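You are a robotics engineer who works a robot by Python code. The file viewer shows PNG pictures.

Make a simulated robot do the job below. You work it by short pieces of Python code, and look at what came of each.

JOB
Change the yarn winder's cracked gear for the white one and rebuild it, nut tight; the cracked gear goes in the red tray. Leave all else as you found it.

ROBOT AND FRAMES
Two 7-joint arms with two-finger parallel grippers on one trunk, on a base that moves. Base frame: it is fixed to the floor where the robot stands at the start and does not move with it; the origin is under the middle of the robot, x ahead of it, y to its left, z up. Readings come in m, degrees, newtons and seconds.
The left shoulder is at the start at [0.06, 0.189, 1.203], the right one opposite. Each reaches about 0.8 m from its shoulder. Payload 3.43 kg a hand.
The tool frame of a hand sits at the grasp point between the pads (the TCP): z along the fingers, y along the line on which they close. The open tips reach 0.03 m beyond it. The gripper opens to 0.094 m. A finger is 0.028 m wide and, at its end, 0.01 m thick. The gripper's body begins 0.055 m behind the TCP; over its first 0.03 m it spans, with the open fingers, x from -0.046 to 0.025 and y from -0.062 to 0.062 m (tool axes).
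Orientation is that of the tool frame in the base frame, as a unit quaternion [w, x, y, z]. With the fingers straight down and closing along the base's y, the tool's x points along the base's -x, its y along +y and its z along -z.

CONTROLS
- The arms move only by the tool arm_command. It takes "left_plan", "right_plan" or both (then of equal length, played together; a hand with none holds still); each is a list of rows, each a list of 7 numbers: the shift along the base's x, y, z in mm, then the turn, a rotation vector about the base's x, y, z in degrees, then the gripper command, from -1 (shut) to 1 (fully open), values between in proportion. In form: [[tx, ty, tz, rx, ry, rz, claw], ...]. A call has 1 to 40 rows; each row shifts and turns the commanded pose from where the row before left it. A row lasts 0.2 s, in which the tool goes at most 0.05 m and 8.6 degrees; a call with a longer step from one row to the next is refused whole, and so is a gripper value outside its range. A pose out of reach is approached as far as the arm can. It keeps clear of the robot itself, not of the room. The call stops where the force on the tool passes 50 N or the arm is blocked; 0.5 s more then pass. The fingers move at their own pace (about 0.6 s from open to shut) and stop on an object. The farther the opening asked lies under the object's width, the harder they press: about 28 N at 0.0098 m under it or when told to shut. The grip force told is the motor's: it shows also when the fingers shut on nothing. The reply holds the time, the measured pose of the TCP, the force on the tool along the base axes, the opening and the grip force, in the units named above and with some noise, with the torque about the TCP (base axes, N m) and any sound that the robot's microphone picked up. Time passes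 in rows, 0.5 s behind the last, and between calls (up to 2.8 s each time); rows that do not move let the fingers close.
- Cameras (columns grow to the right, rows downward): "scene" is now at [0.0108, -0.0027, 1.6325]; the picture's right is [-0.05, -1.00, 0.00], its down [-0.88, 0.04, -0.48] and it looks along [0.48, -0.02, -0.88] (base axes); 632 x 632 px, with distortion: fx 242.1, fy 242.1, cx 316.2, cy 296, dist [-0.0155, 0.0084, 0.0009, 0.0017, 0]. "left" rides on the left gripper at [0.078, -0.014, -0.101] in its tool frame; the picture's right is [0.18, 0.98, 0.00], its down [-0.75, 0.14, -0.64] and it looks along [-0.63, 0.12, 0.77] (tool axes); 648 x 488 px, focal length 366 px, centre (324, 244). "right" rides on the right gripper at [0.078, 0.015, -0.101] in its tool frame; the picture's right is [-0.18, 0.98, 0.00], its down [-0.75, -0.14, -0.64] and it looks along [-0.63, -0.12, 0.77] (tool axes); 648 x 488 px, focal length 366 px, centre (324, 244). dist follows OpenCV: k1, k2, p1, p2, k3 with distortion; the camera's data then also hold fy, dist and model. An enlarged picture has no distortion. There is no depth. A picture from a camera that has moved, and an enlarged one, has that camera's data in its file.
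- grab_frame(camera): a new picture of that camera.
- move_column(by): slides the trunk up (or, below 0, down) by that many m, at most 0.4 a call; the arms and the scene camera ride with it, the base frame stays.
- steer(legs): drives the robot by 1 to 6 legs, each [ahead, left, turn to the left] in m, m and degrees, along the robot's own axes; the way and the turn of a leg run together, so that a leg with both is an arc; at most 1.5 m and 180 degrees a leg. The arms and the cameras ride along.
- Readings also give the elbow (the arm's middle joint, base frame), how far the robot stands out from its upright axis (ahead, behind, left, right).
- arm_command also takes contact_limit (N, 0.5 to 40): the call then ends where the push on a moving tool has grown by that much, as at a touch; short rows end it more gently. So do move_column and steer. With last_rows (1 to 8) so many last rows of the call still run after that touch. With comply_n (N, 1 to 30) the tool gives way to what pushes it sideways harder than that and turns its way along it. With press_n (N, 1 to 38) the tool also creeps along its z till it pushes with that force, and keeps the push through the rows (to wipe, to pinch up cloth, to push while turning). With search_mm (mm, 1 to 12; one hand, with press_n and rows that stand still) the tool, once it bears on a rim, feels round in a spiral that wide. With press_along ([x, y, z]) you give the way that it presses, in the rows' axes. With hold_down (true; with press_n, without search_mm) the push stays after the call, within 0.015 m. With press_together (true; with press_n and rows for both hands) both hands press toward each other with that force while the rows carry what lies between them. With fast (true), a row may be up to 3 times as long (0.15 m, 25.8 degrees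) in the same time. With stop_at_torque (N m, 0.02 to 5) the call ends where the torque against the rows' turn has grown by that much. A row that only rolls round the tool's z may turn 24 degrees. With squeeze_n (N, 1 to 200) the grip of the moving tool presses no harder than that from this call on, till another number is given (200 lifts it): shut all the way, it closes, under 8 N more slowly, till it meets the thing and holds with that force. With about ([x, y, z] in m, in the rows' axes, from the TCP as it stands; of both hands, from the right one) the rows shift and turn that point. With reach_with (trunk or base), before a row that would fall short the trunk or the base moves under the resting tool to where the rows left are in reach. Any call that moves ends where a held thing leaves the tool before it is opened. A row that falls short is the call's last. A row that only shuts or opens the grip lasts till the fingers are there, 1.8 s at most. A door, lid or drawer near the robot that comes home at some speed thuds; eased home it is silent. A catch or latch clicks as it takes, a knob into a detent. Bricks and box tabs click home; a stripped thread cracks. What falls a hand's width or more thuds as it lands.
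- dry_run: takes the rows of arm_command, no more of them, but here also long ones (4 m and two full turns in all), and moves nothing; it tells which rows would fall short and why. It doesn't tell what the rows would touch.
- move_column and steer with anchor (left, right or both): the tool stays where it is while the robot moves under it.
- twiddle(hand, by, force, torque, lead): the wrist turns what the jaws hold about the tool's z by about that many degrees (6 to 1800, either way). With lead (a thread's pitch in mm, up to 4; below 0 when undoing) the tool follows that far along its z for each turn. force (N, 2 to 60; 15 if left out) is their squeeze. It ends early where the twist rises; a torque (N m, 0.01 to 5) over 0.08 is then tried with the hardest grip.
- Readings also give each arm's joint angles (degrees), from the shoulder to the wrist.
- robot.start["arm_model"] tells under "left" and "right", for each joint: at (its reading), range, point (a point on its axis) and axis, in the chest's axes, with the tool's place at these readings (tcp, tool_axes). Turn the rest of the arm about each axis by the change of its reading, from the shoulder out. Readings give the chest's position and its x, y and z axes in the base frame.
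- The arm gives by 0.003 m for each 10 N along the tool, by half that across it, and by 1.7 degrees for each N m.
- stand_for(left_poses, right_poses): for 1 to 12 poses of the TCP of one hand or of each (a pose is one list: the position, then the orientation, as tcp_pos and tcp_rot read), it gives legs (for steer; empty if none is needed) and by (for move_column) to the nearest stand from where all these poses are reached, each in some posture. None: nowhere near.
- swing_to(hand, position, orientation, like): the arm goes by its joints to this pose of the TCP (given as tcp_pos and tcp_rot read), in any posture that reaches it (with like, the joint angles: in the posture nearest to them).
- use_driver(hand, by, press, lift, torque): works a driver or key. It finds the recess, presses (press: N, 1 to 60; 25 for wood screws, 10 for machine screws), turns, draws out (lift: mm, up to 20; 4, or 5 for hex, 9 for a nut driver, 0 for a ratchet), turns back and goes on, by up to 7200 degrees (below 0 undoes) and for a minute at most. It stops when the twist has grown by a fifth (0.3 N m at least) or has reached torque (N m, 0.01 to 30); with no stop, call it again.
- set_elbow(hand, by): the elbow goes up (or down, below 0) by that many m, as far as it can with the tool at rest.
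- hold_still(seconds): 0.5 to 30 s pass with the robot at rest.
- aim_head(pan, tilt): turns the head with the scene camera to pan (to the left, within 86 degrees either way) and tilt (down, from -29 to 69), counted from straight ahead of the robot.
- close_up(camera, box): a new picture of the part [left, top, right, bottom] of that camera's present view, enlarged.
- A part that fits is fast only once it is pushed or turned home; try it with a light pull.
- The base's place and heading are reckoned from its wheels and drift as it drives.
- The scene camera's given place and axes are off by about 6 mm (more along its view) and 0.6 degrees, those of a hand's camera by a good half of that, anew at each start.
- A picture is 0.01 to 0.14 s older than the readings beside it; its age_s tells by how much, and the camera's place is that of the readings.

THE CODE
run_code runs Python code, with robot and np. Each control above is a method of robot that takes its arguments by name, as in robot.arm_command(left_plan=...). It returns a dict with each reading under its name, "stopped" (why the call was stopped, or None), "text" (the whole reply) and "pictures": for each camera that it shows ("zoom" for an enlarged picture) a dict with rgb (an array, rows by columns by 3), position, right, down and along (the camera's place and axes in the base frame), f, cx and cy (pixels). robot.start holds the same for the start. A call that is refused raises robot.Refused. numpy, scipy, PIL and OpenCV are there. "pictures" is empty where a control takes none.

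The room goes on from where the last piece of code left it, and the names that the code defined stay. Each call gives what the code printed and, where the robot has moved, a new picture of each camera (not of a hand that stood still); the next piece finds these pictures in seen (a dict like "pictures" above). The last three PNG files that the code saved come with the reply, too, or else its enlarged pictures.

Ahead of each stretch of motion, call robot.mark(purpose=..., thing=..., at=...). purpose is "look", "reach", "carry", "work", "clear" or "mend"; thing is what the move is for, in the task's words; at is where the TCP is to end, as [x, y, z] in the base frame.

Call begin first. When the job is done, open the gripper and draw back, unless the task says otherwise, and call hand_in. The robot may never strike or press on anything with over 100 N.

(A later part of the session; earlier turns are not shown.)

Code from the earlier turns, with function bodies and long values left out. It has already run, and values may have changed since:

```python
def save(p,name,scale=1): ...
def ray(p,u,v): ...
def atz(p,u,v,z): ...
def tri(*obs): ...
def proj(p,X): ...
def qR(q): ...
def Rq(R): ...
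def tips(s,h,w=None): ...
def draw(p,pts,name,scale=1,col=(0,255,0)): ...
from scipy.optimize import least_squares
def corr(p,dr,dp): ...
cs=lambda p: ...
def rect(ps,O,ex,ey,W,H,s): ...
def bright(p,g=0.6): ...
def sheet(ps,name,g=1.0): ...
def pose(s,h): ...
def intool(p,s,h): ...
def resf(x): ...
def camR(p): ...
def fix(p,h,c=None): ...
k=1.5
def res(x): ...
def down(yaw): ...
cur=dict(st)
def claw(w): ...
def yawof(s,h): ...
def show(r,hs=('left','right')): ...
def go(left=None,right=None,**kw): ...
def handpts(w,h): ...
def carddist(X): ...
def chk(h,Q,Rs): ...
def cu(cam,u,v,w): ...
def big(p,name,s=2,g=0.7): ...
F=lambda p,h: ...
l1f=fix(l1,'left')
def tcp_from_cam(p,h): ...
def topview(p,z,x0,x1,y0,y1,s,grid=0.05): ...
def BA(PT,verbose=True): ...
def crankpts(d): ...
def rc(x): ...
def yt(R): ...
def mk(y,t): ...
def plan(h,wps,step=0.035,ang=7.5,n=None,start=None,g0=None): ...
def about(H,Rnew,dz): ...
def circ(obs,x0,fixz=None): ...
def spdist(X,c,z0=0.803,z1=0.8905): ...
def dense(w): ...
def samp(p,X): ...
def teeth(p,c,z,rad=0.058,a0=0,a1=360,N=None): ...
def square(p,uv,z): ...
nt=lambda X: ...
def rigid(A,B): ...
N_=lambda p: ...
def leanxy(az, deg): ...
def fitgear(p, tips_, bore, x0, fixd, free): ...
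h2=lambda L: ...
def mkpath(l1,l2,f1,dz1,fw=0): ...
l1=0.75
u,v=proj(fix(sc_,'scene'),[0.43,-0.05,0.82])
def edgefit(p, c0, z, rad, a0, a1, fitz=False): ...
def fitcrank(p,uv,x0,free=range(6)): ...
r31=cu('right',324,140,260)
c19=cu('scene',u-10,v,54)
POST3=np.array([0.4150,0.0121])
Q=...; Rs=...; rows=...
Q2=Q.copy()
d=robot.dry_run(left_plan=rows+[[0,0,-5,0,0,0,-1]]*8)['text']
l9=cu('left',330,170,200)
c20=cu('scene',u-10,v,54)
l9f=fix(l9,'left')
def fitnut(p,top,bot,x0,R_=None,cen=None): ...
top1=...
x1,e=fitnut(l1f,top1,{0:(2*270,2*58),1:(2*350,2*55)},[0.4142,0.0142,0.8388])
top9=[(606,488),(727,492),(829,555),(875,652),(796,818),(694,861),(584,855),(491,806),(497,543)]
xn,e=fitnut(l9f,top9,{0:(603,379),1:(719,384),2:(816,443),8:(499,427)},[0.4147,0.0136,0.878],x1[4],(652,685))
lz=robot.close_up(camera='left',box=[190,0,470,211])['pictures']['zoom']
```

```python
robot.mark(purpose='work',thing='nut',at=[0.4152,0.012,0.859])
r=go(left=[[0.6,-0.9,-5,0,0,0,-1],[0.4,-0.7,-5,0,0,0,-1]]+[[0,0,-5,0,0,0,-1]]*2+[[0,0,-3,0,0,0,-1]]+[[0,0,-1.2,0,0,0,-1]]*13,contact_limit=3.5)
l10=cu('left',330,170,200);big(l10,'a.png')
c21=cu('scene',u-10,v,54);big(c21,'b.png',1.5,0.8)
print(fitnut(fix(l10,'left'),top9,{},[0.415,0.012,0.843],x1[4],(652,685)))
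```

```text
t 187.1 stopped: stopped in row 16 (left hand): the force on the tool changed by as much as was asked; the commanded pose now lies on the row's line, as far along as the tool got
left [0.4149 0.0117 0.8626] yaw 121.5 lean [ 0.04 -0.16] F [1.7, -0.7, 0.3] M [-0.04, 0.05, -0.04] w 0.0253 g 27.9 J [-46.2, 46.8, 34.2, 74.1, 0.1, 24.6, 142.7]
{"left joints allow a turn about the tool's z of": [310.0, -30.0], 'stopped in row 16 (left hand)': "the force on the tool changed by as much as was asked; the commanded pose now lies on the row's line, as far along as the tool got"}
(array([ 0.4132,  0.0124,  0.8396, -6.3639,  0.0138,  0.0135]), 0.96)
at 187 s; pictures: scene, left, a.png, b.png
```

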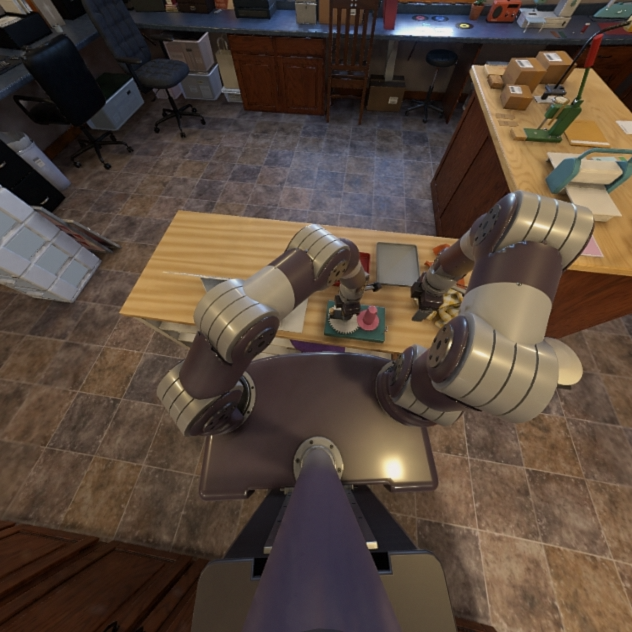

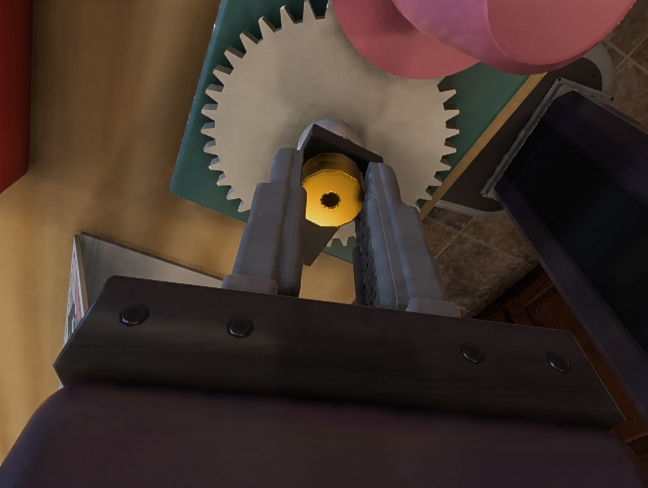

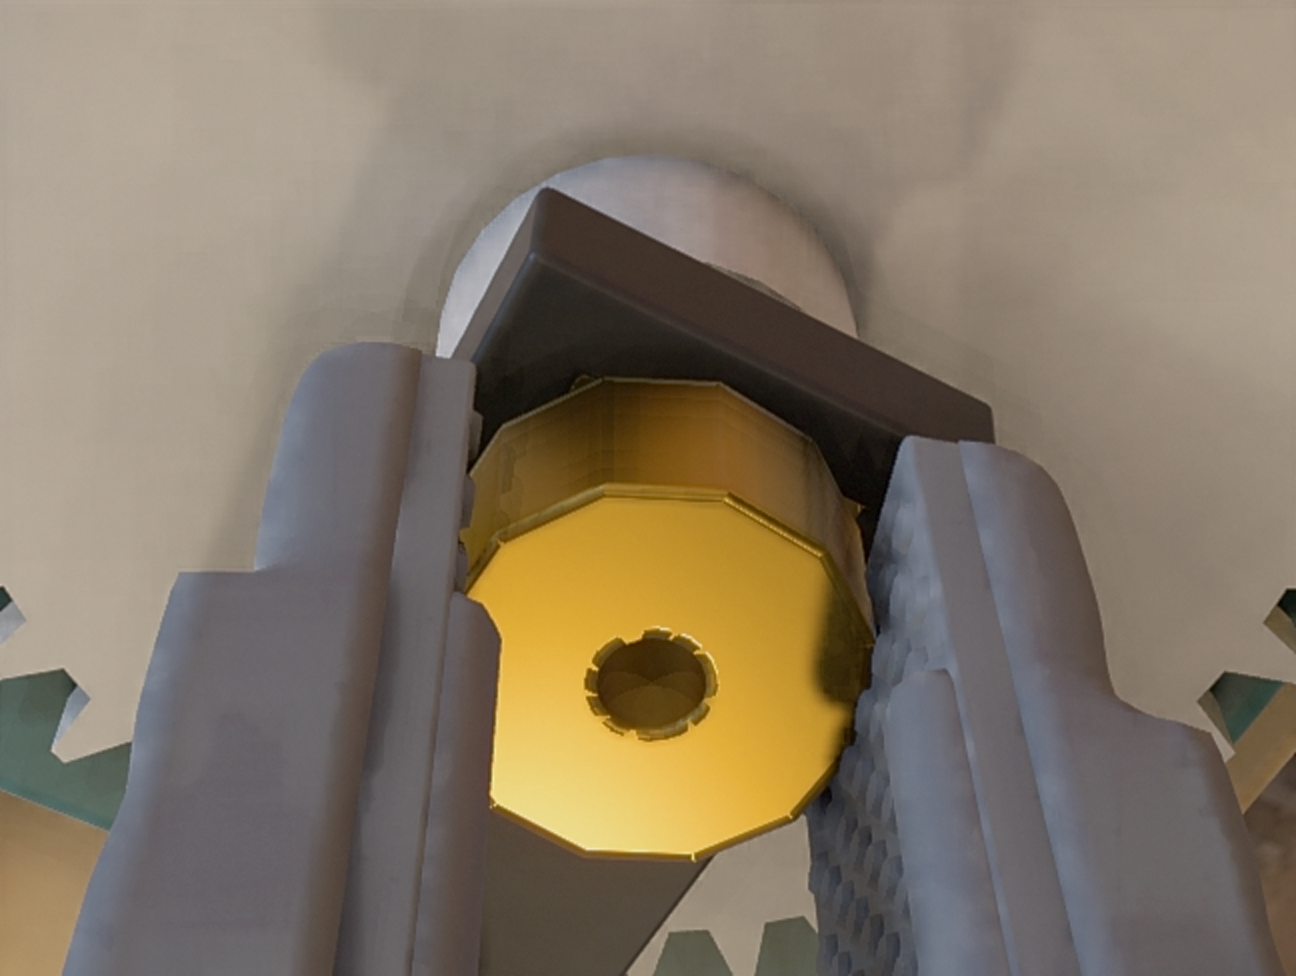

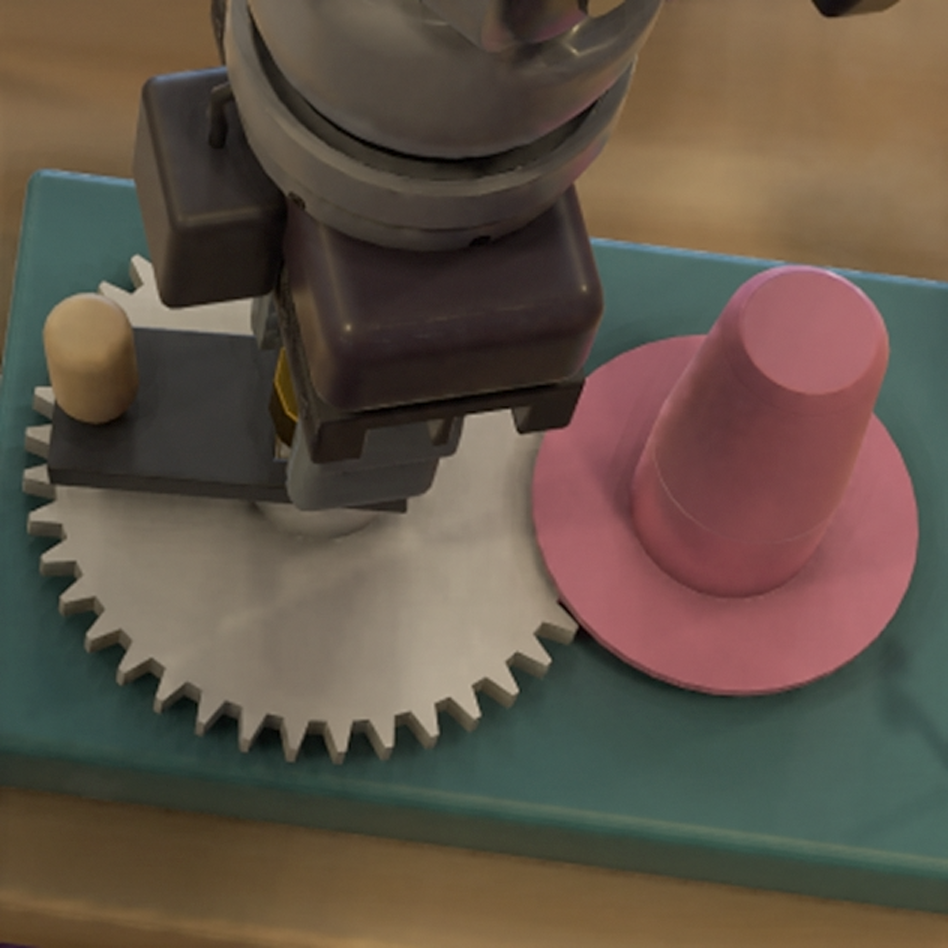

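```python
rows=[[0,0,0,0,0,-a,-1] for a in [6,12]+[18]*11+[12,6]]
print(sum(x[5] for x in rows),robot.dry_run(left_plan=rows)['text'])
r=go(left=rows,press_n=4,stop_at_torque=0.15)
l11=cu('left',330,170,200);big(l11,'a.png')
c22=cu('scene',u-10,v,54);big(c22,'b.png',1.5,0.8)
```

```text
-234 every row is in reach
t 190.6 stopped: None
left [0.4143 0.0123 0.861 ] yaw -112.8 lean [0.03 0.16] F [2.5, 1.4, 3.3] M [0.0, -0.06, 0.02] w 0.0253 g 26.4 J [-46.3, 47.1, 34.2, 73.8, -0.4, 24.8, -91.1]
{"left joints allow a turn about the tool's z of": [80.0, -260.0]}
at 191 s; pictures: scene, left, a.png, b.png
```

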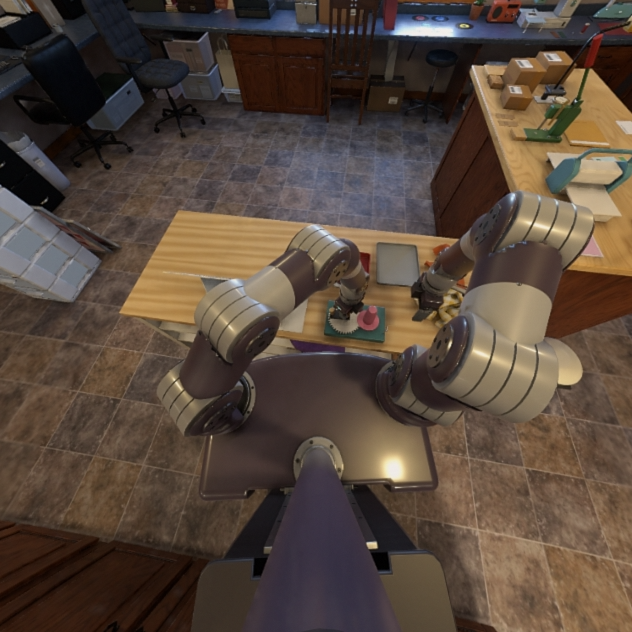

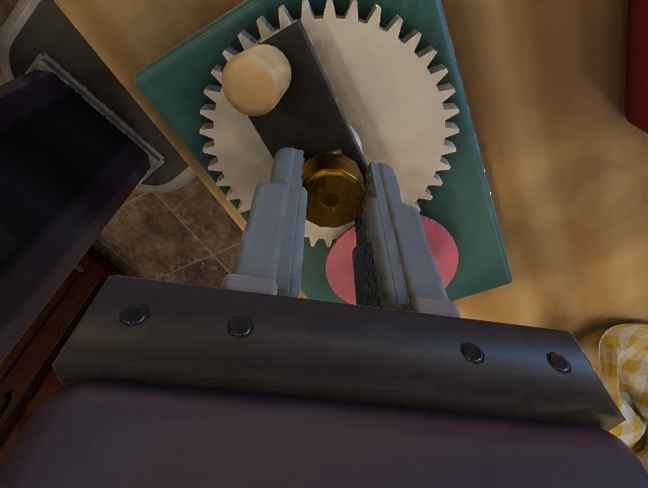

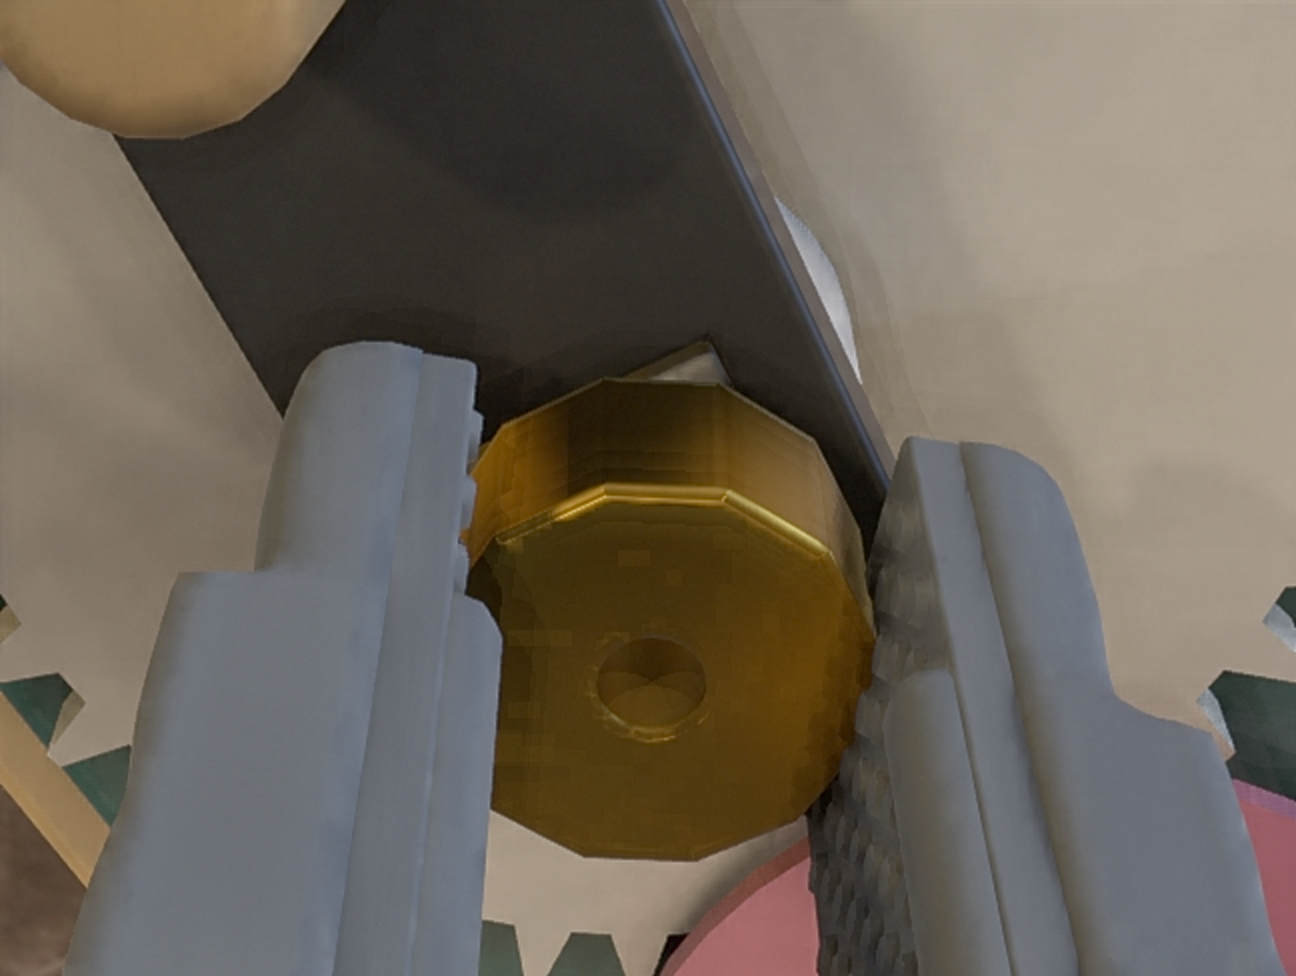

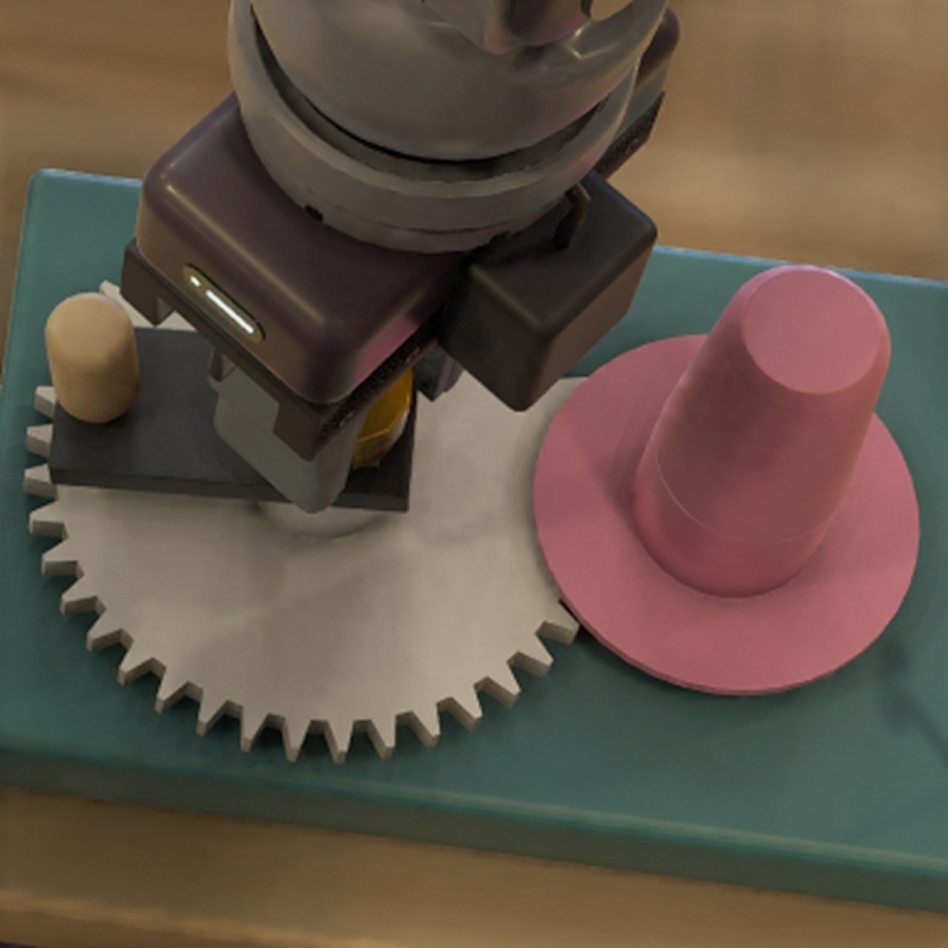

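```python
r=robot.twiddle(hand='left',by=1200,force=15,torque=0.08,lead=1.0);cur.update(r);show(r,['left'])
l12=cu('left',330,170,200);big(l12,'a.png')
c23=cu('scene',u-10,v,54);big(c23,'b.png',1.5,0.8)
```

```text
t 249.7 stopped: the twist at the wrist rose to the torque asked for
left [0.4143 0.0126 0.861 ] yaw 12.4 lean [-0.79 -0.2 ] F [-0.5, 0.4, 0.2] M [-0.01, -0.01, 0.01] w 0.0397 g 0.0 J [-46.0, 48.0, 32.8, 74.1, 1.0, 25.7, 32.5]
{'left_mean force': [0.36, -0.14, -0.06], 'right_mean force': [0.0, 0.03, -0.29], 'fingers rolled': 807.0, 'strokes': 7}
at 250 s; pictures: scene, left, a.png, b.png
```

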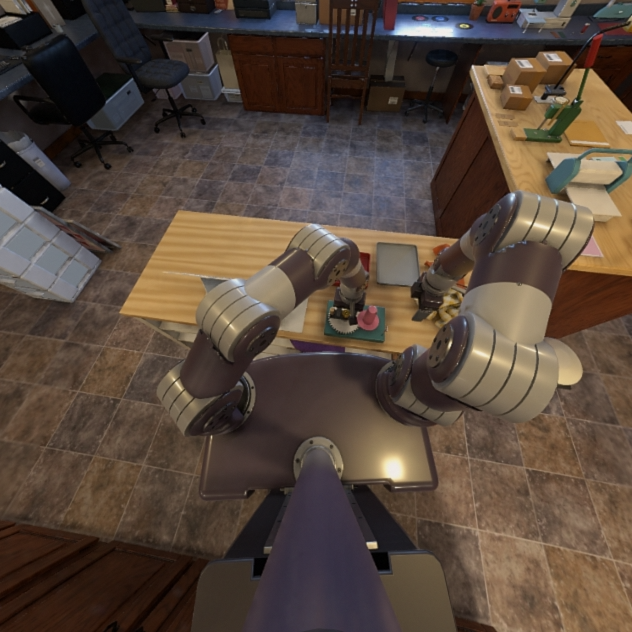

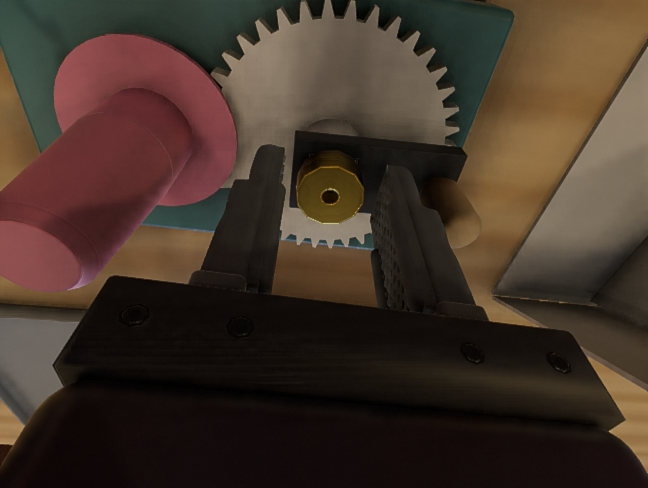

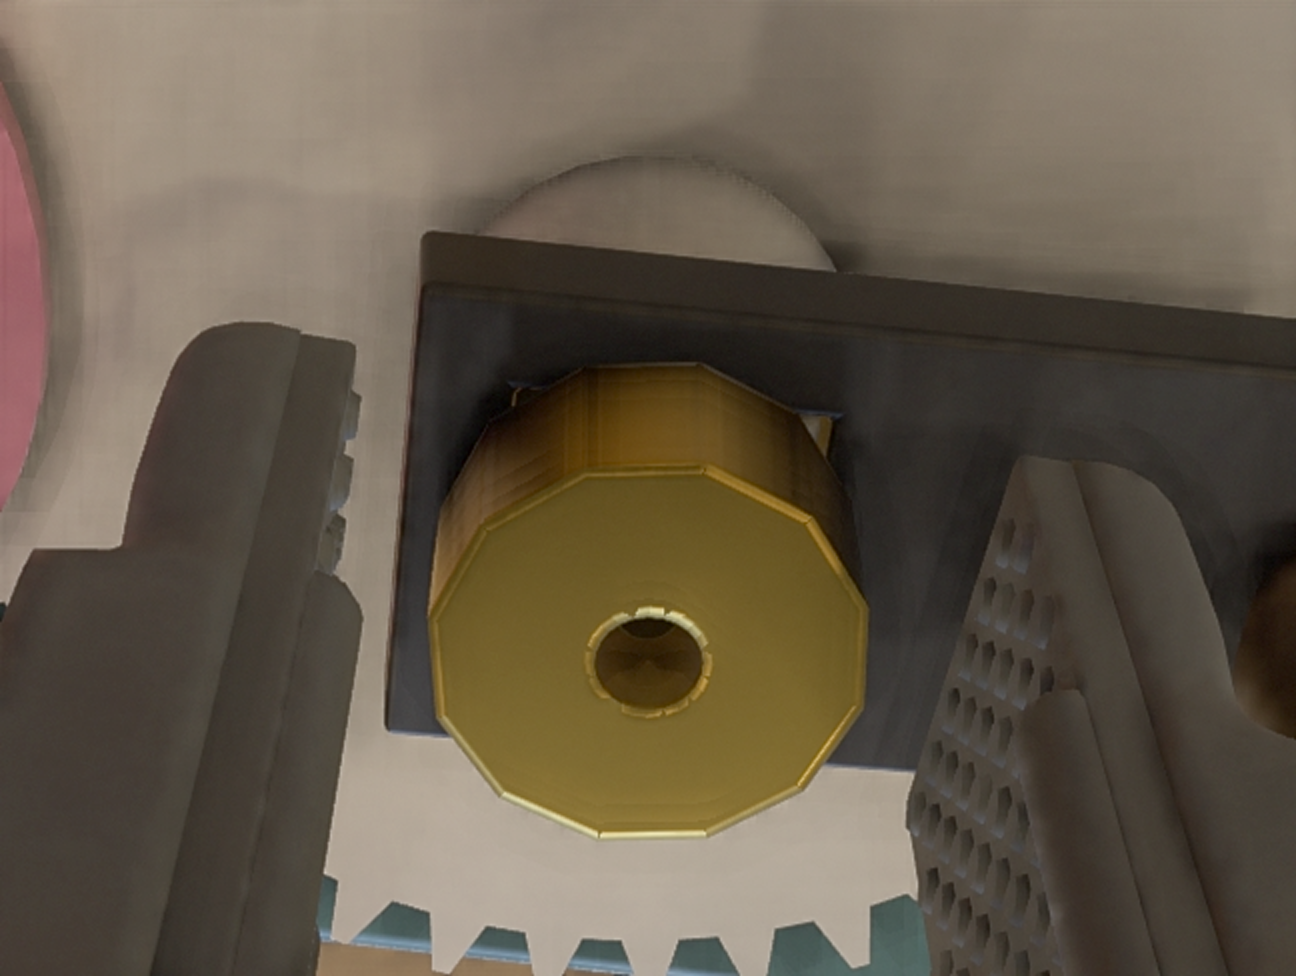

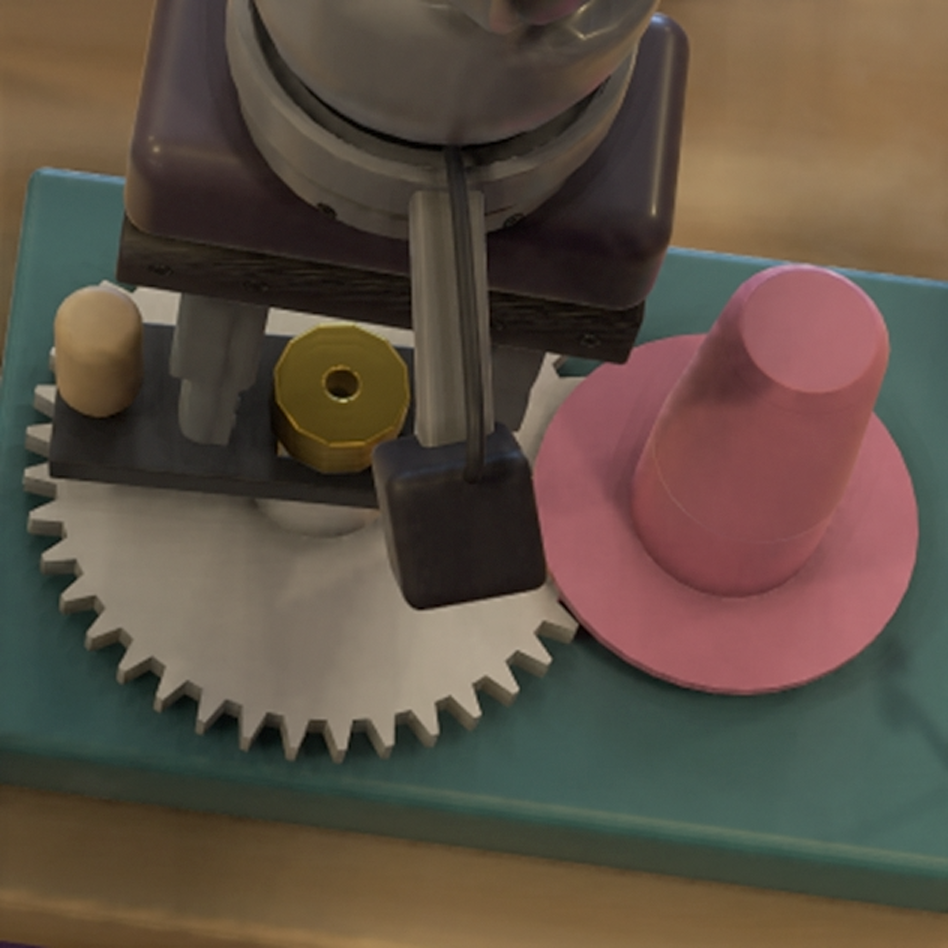

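```python
l12f=fix(l12,'left')
top12=[(584,466),(705,465),(810,519),(867,607),(864,708),(804,791),(707,837),(599,837),(501,794),(438,719),(429,619),(480,526)]
xn2,e=fitnut(l12f,top12,{0:(583,366),1:(698,362)},[0.4148,0.012,0.839],x1[4],(649,663));print(xn2,e)
y=yawof(cur,'left');flat=(xn2[3]+15-(90+y)+15)%30-15;print('turn to flats',flat)
P,Rm=pose(cur,'left');print(yt(Rm))
```

```text
[0.4147 0.0126 0.8391 9.314  0.0138 0.0138] 0.56
turn to flats 11.912250842583916
(np.float64(12.401941992258173), array([-0.20059206,  0.78517465]))
at 250 s; pictures: none, as the robot has not moved
```

```python
r=go(left=[[0.2,-0.2,-1.3,0.1,-0.3,6,claw(0.036)],[0.2,-0.2,-1.2,0.1,-0.3,5.9,claw(0.034)],[0,0,0,0,0,0,-1],[0,0,0,0,0,0,-1]],squeeze_n=200)
assert r['left_gripper_width']>0.024
r=go(left=[[0,0,0,0,0,-2.5,-1]]*16,press_n=10,stop_at_torque=0.28)
print(r['text'])
l13=cu('left',330,170,200);big(l13,'a.png')
c24=cu('scene',u-10,v,54);big(c24,'b.png',1.5,0.8)
```

```text
t 251.6 stopped: None
left [0.4148 0.0124 0.8586] yaw 24.4 lean [-0.11 -0.02] F [-1.4, 3.6, 0.7] M [0.04, 0.06, -0.01] w 0.0272 g 27.7 J [-46.2, 48.2, 33.1, 74.1, 0.0, 24.7, 45.6]
{'left_mean force': [-0.96, 2.08, -0.07], 'right_mean force': [-0.15, 0.08, -0.08], "left joints allow a turn about the tool's z of": [210.0, -120.0]}
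t 257.1 stopped: stopped in row 16 (left hand): the torque grew by the amount asked; the commanded pose is now the measured one
left [0.4163 0.0113 0.8564] yaw -14.4 lean [0.01 0.11] F [0.6, -0.1, 0.8] M [0.0, -0.04, -0.05] w 0.0253 g 28.6 J [-46.2, 48.5, 33.1, 73.9, -0.1, 24.3, 7.0]
{"left joints allow a turn about the tool's z of": [180.0, -160.0], 'stopped in row 16 (left hand)': 'the torque grew by the amount asked; the commanded pose is now the measured one'}
t: 257.1
left_tcp_pos: [0.4163, 0.0113, 0.8564]
left_tcp_rot: [0.0, 0.125, 0.992, 0.001]
left_contact_force: [0.6, -0.1, 0.8]
left_moment: [0.0, -0.04, -0.05]
left_gripper_width: 0.0253
left_grip_force: 28.6
left_joint angles: [-46.2, 48.5, 33.1, 73.9, -0.1, 24.3, 7.0]
left_elbow: [0.2797, 0.0649, 1.2944]
right_tcp_pos: [0.4714, -0.1909, 0.9648]
right_tcp_rot: [0.004, 0.79, -0.614, -0.003]
right_contact_force: [-0.2, -1.2, 0.9]
right_moment: [0.02, -0.02, -0.02]
right_gripper_width: 0.0697
right_grip_force: 0.2
right_joint angles: [27.5, -1.4, 62.8, 94.8, -0.4, 24.2, -106.4]
right_elbow: [0.3294, -0.1836, 1.4032]
left joints allow a turn about the tool's z of: [180.0, -160.0]
trunk travel left (down, up): [-0.773, 0.217]
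robot x, y, heading: [0.0424, -0.0287, 25.0]
stands out: [0.409, 0.252, 0.28, 0.426]
chest position: [0.0456, -0.0317, 1.1996]
chest axes: [[0.9067, 0.4219, -0.0013], [-0.4219, 0.9067, 0.0014], [0.0018, -0.0007, 1.0]]
head pan, tilt: [-2.6, 61.2]
stopped in row 16 (left hand): the torque grew by the amount asked; the commanded pose is now the measured one
at 257 s; pictures: scene, left, a.png, b.png
```

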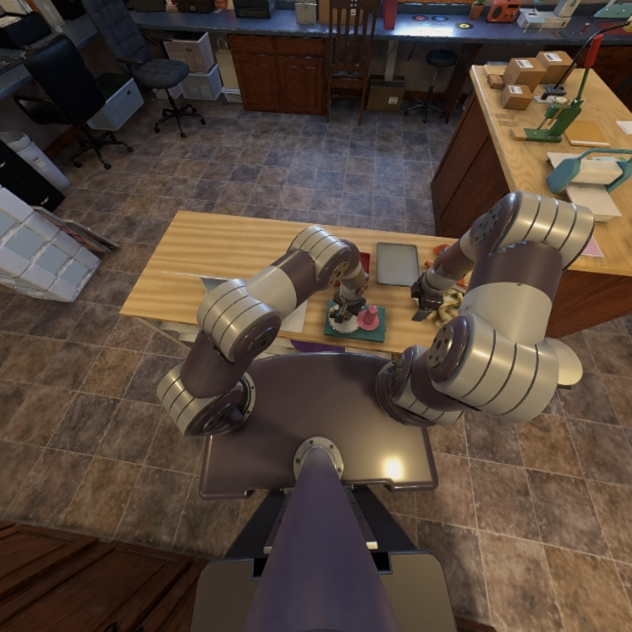

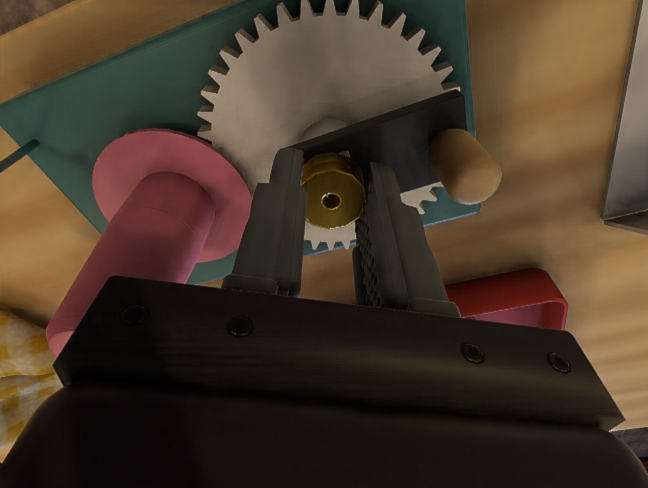

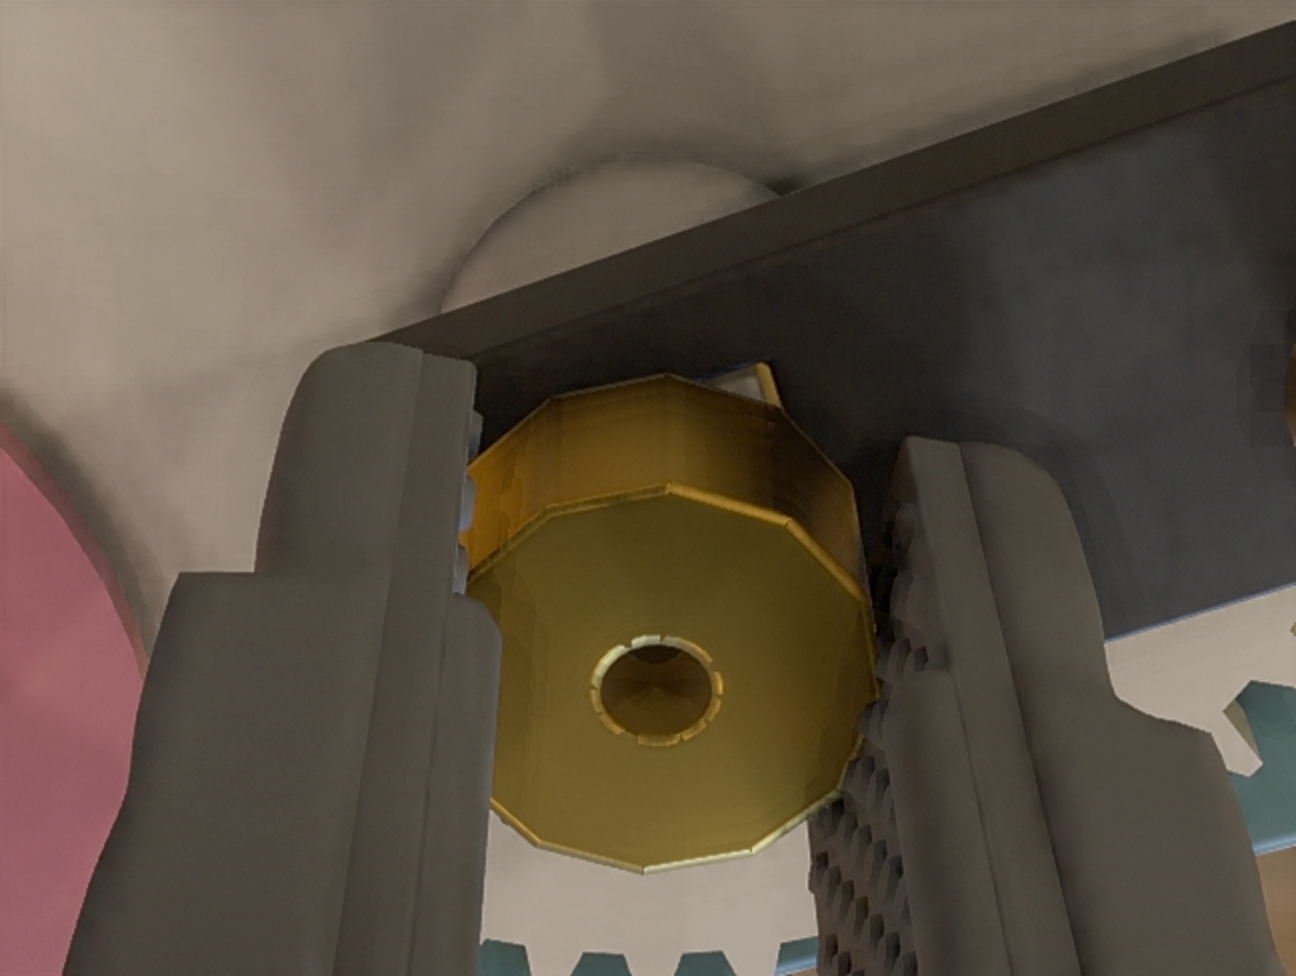

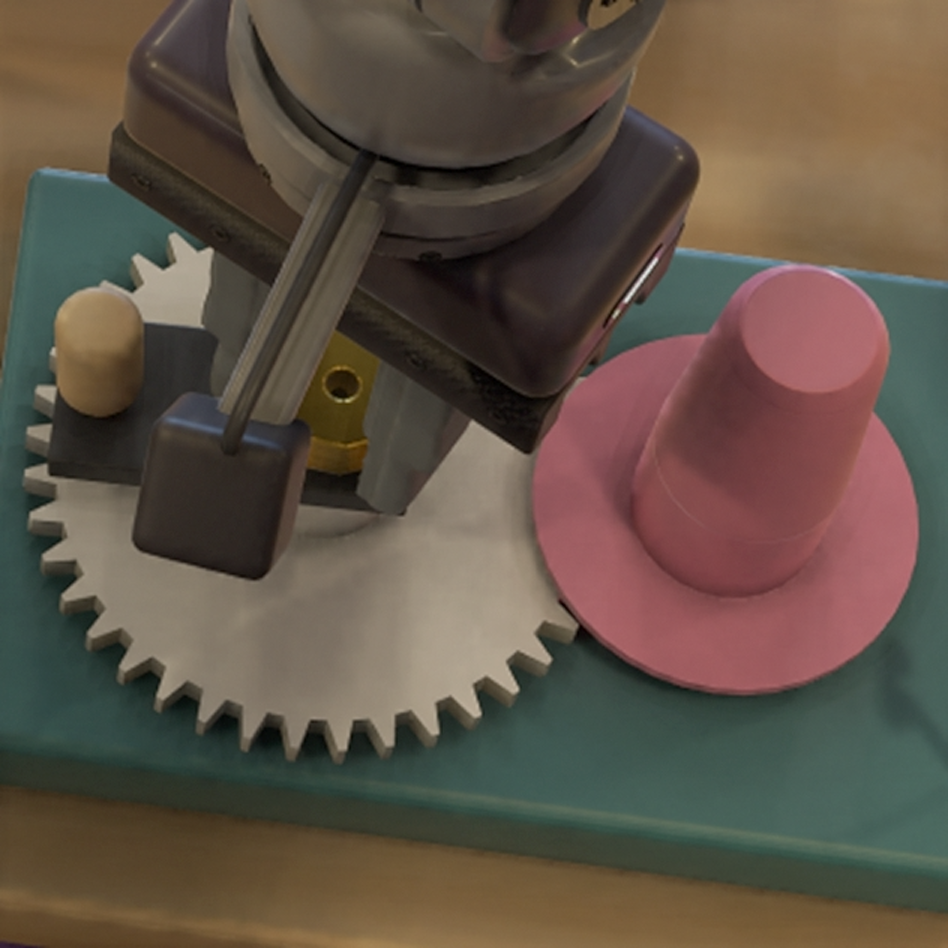

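```python
r=go(left=[[0,0,0,0,0,-2.0,-1]]*4,press_n=8,stop_at_torque=0.4)
print([l for l in r['text'].split('\n') if 'sound' in l.lower() or 'heard' in l.lower() or 'left_m' in l])
l14=cu('left',330,170,200);sheet([l13,l14],'a.png',0.7)
c25=cu('scene',u-10,v,54);sheet([c24,c25],'b.png',0.8)
```

```text
t 258.1 stopped: stopped in row 3 (left hand): the torque grew by the amount asked; the commanded pose is now the measured one
left [0.4165 0.0113 0.8563] yaw -15.7 lean [0. 0.] F [-1.5, -2.2, -0.2] M [-0.03, -0.01, -0.15] w 0.0254 g 28.5 J [-46.1, 48.6, 33.1, 73.7, 0.2, 24.5, 5.3]
{"left joints allow a turn about the tool's z of": [170.0, -160.0], 'stopped in row 3 (left hand)': 'the torque grew by the amount asked; the commanded pose is now the measured one'}
['left_moment: [-0.03, -0.01, -0.15]']
at 258 s; pictures: scene, a.png, b.png
```

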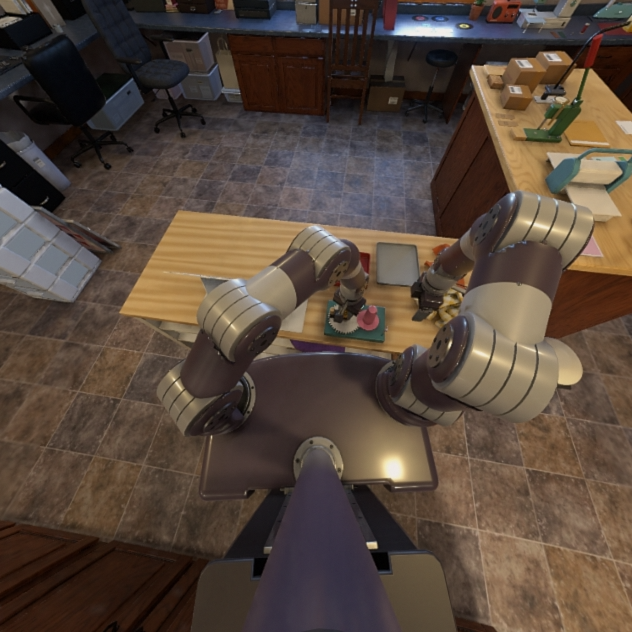

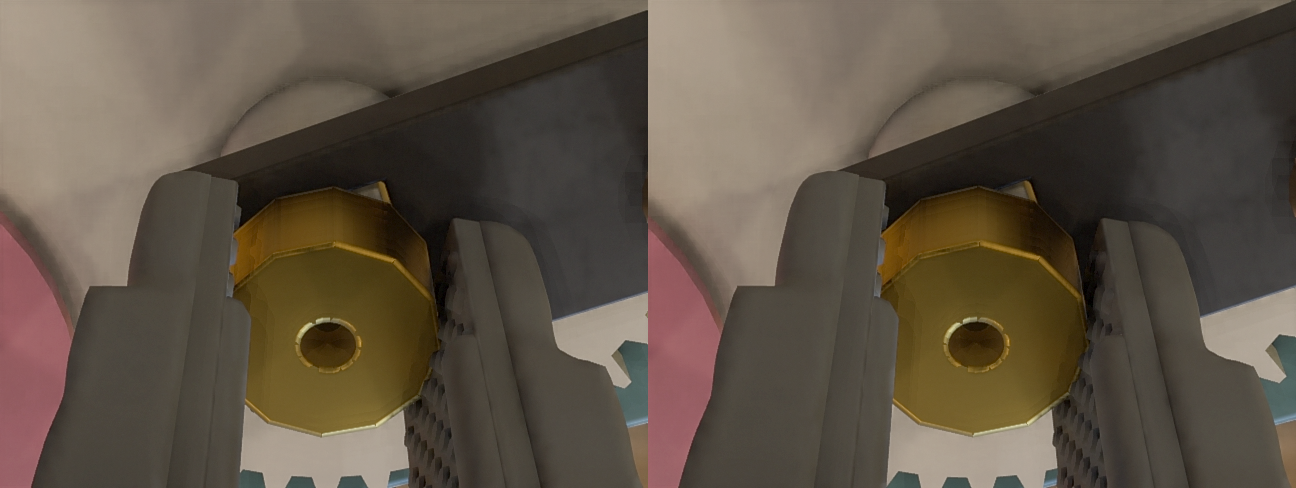

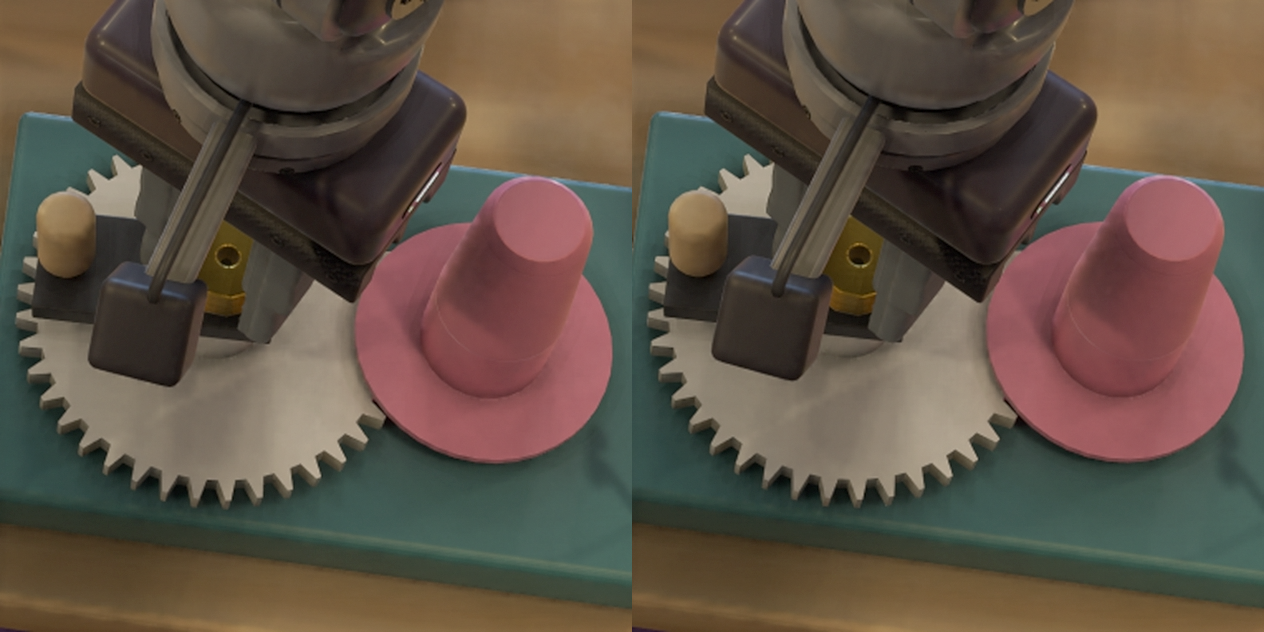

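```python
robot.mark(purpose='clear',thing='nut',at=[0.455,0.05,0.985])
r=go(left=[[0,0,0,0,0,0,claw(0.036)]])
P,Rm=pose(cur,'left');y=yawof(cur,'left')
rows,Q,Rs=plan('left',[(P+[0,0,0.045],y,claw(0.037)),([0.455,0.05,0.985],y,1.0)],step=0.03)
print(len(rows),min(chk('left',Q,Rs)))
d=robot.dry_run(left_plan=rows)['text'];print(d);assert 'every row' in d
r=go(left=rows)
c26=cu('scene',u-8,v,62);big(c26,'a.png',1.5,0.8)
c27=cu('scene',u-20,v-20,260);big(c27,'b.png',1.6,0.8)
l15=cu('left',250,90,260);big(l15,'c.png',2,0.7)
```

```text
t 258.8 stopped: None
left [0.4164 0.0116 0.8565] yaw -15.7 lean [0. 0.] F [-0.4, 0.2, 0.0] M [0.02, 0.01, 0.0] w 0.0363 g 0.0 J [-46.1, 48.6, 33.0, 73.8, 0.1, 24.6, 5.3]
{'left_mean force': [-0.62, -0.5, -0.27], 'right_mean force': [0.51, -0.13, 0.07], "left joints allow a turn about the tool's z of": [170.0, -160.0]}
7 0.086
every row is in reach
t 260.6 stopped: None
left [0.4552 0.0493 0.9855] yaw -15.7 lean [0.13 0.1 ] F [-0.5, 0.2, -0.3] M [0.03, 0.03, 0.03] w 0.0941 g 0.1 J [-39.9, 35.3, 26.6, 77.8, -0.2, 40.3, -0.6]
{"left joints allow a turn about the tool's z of": [170.0, -170.0]}
at 261 s; pictures: scene, left, a.png, b.png, c.png
```

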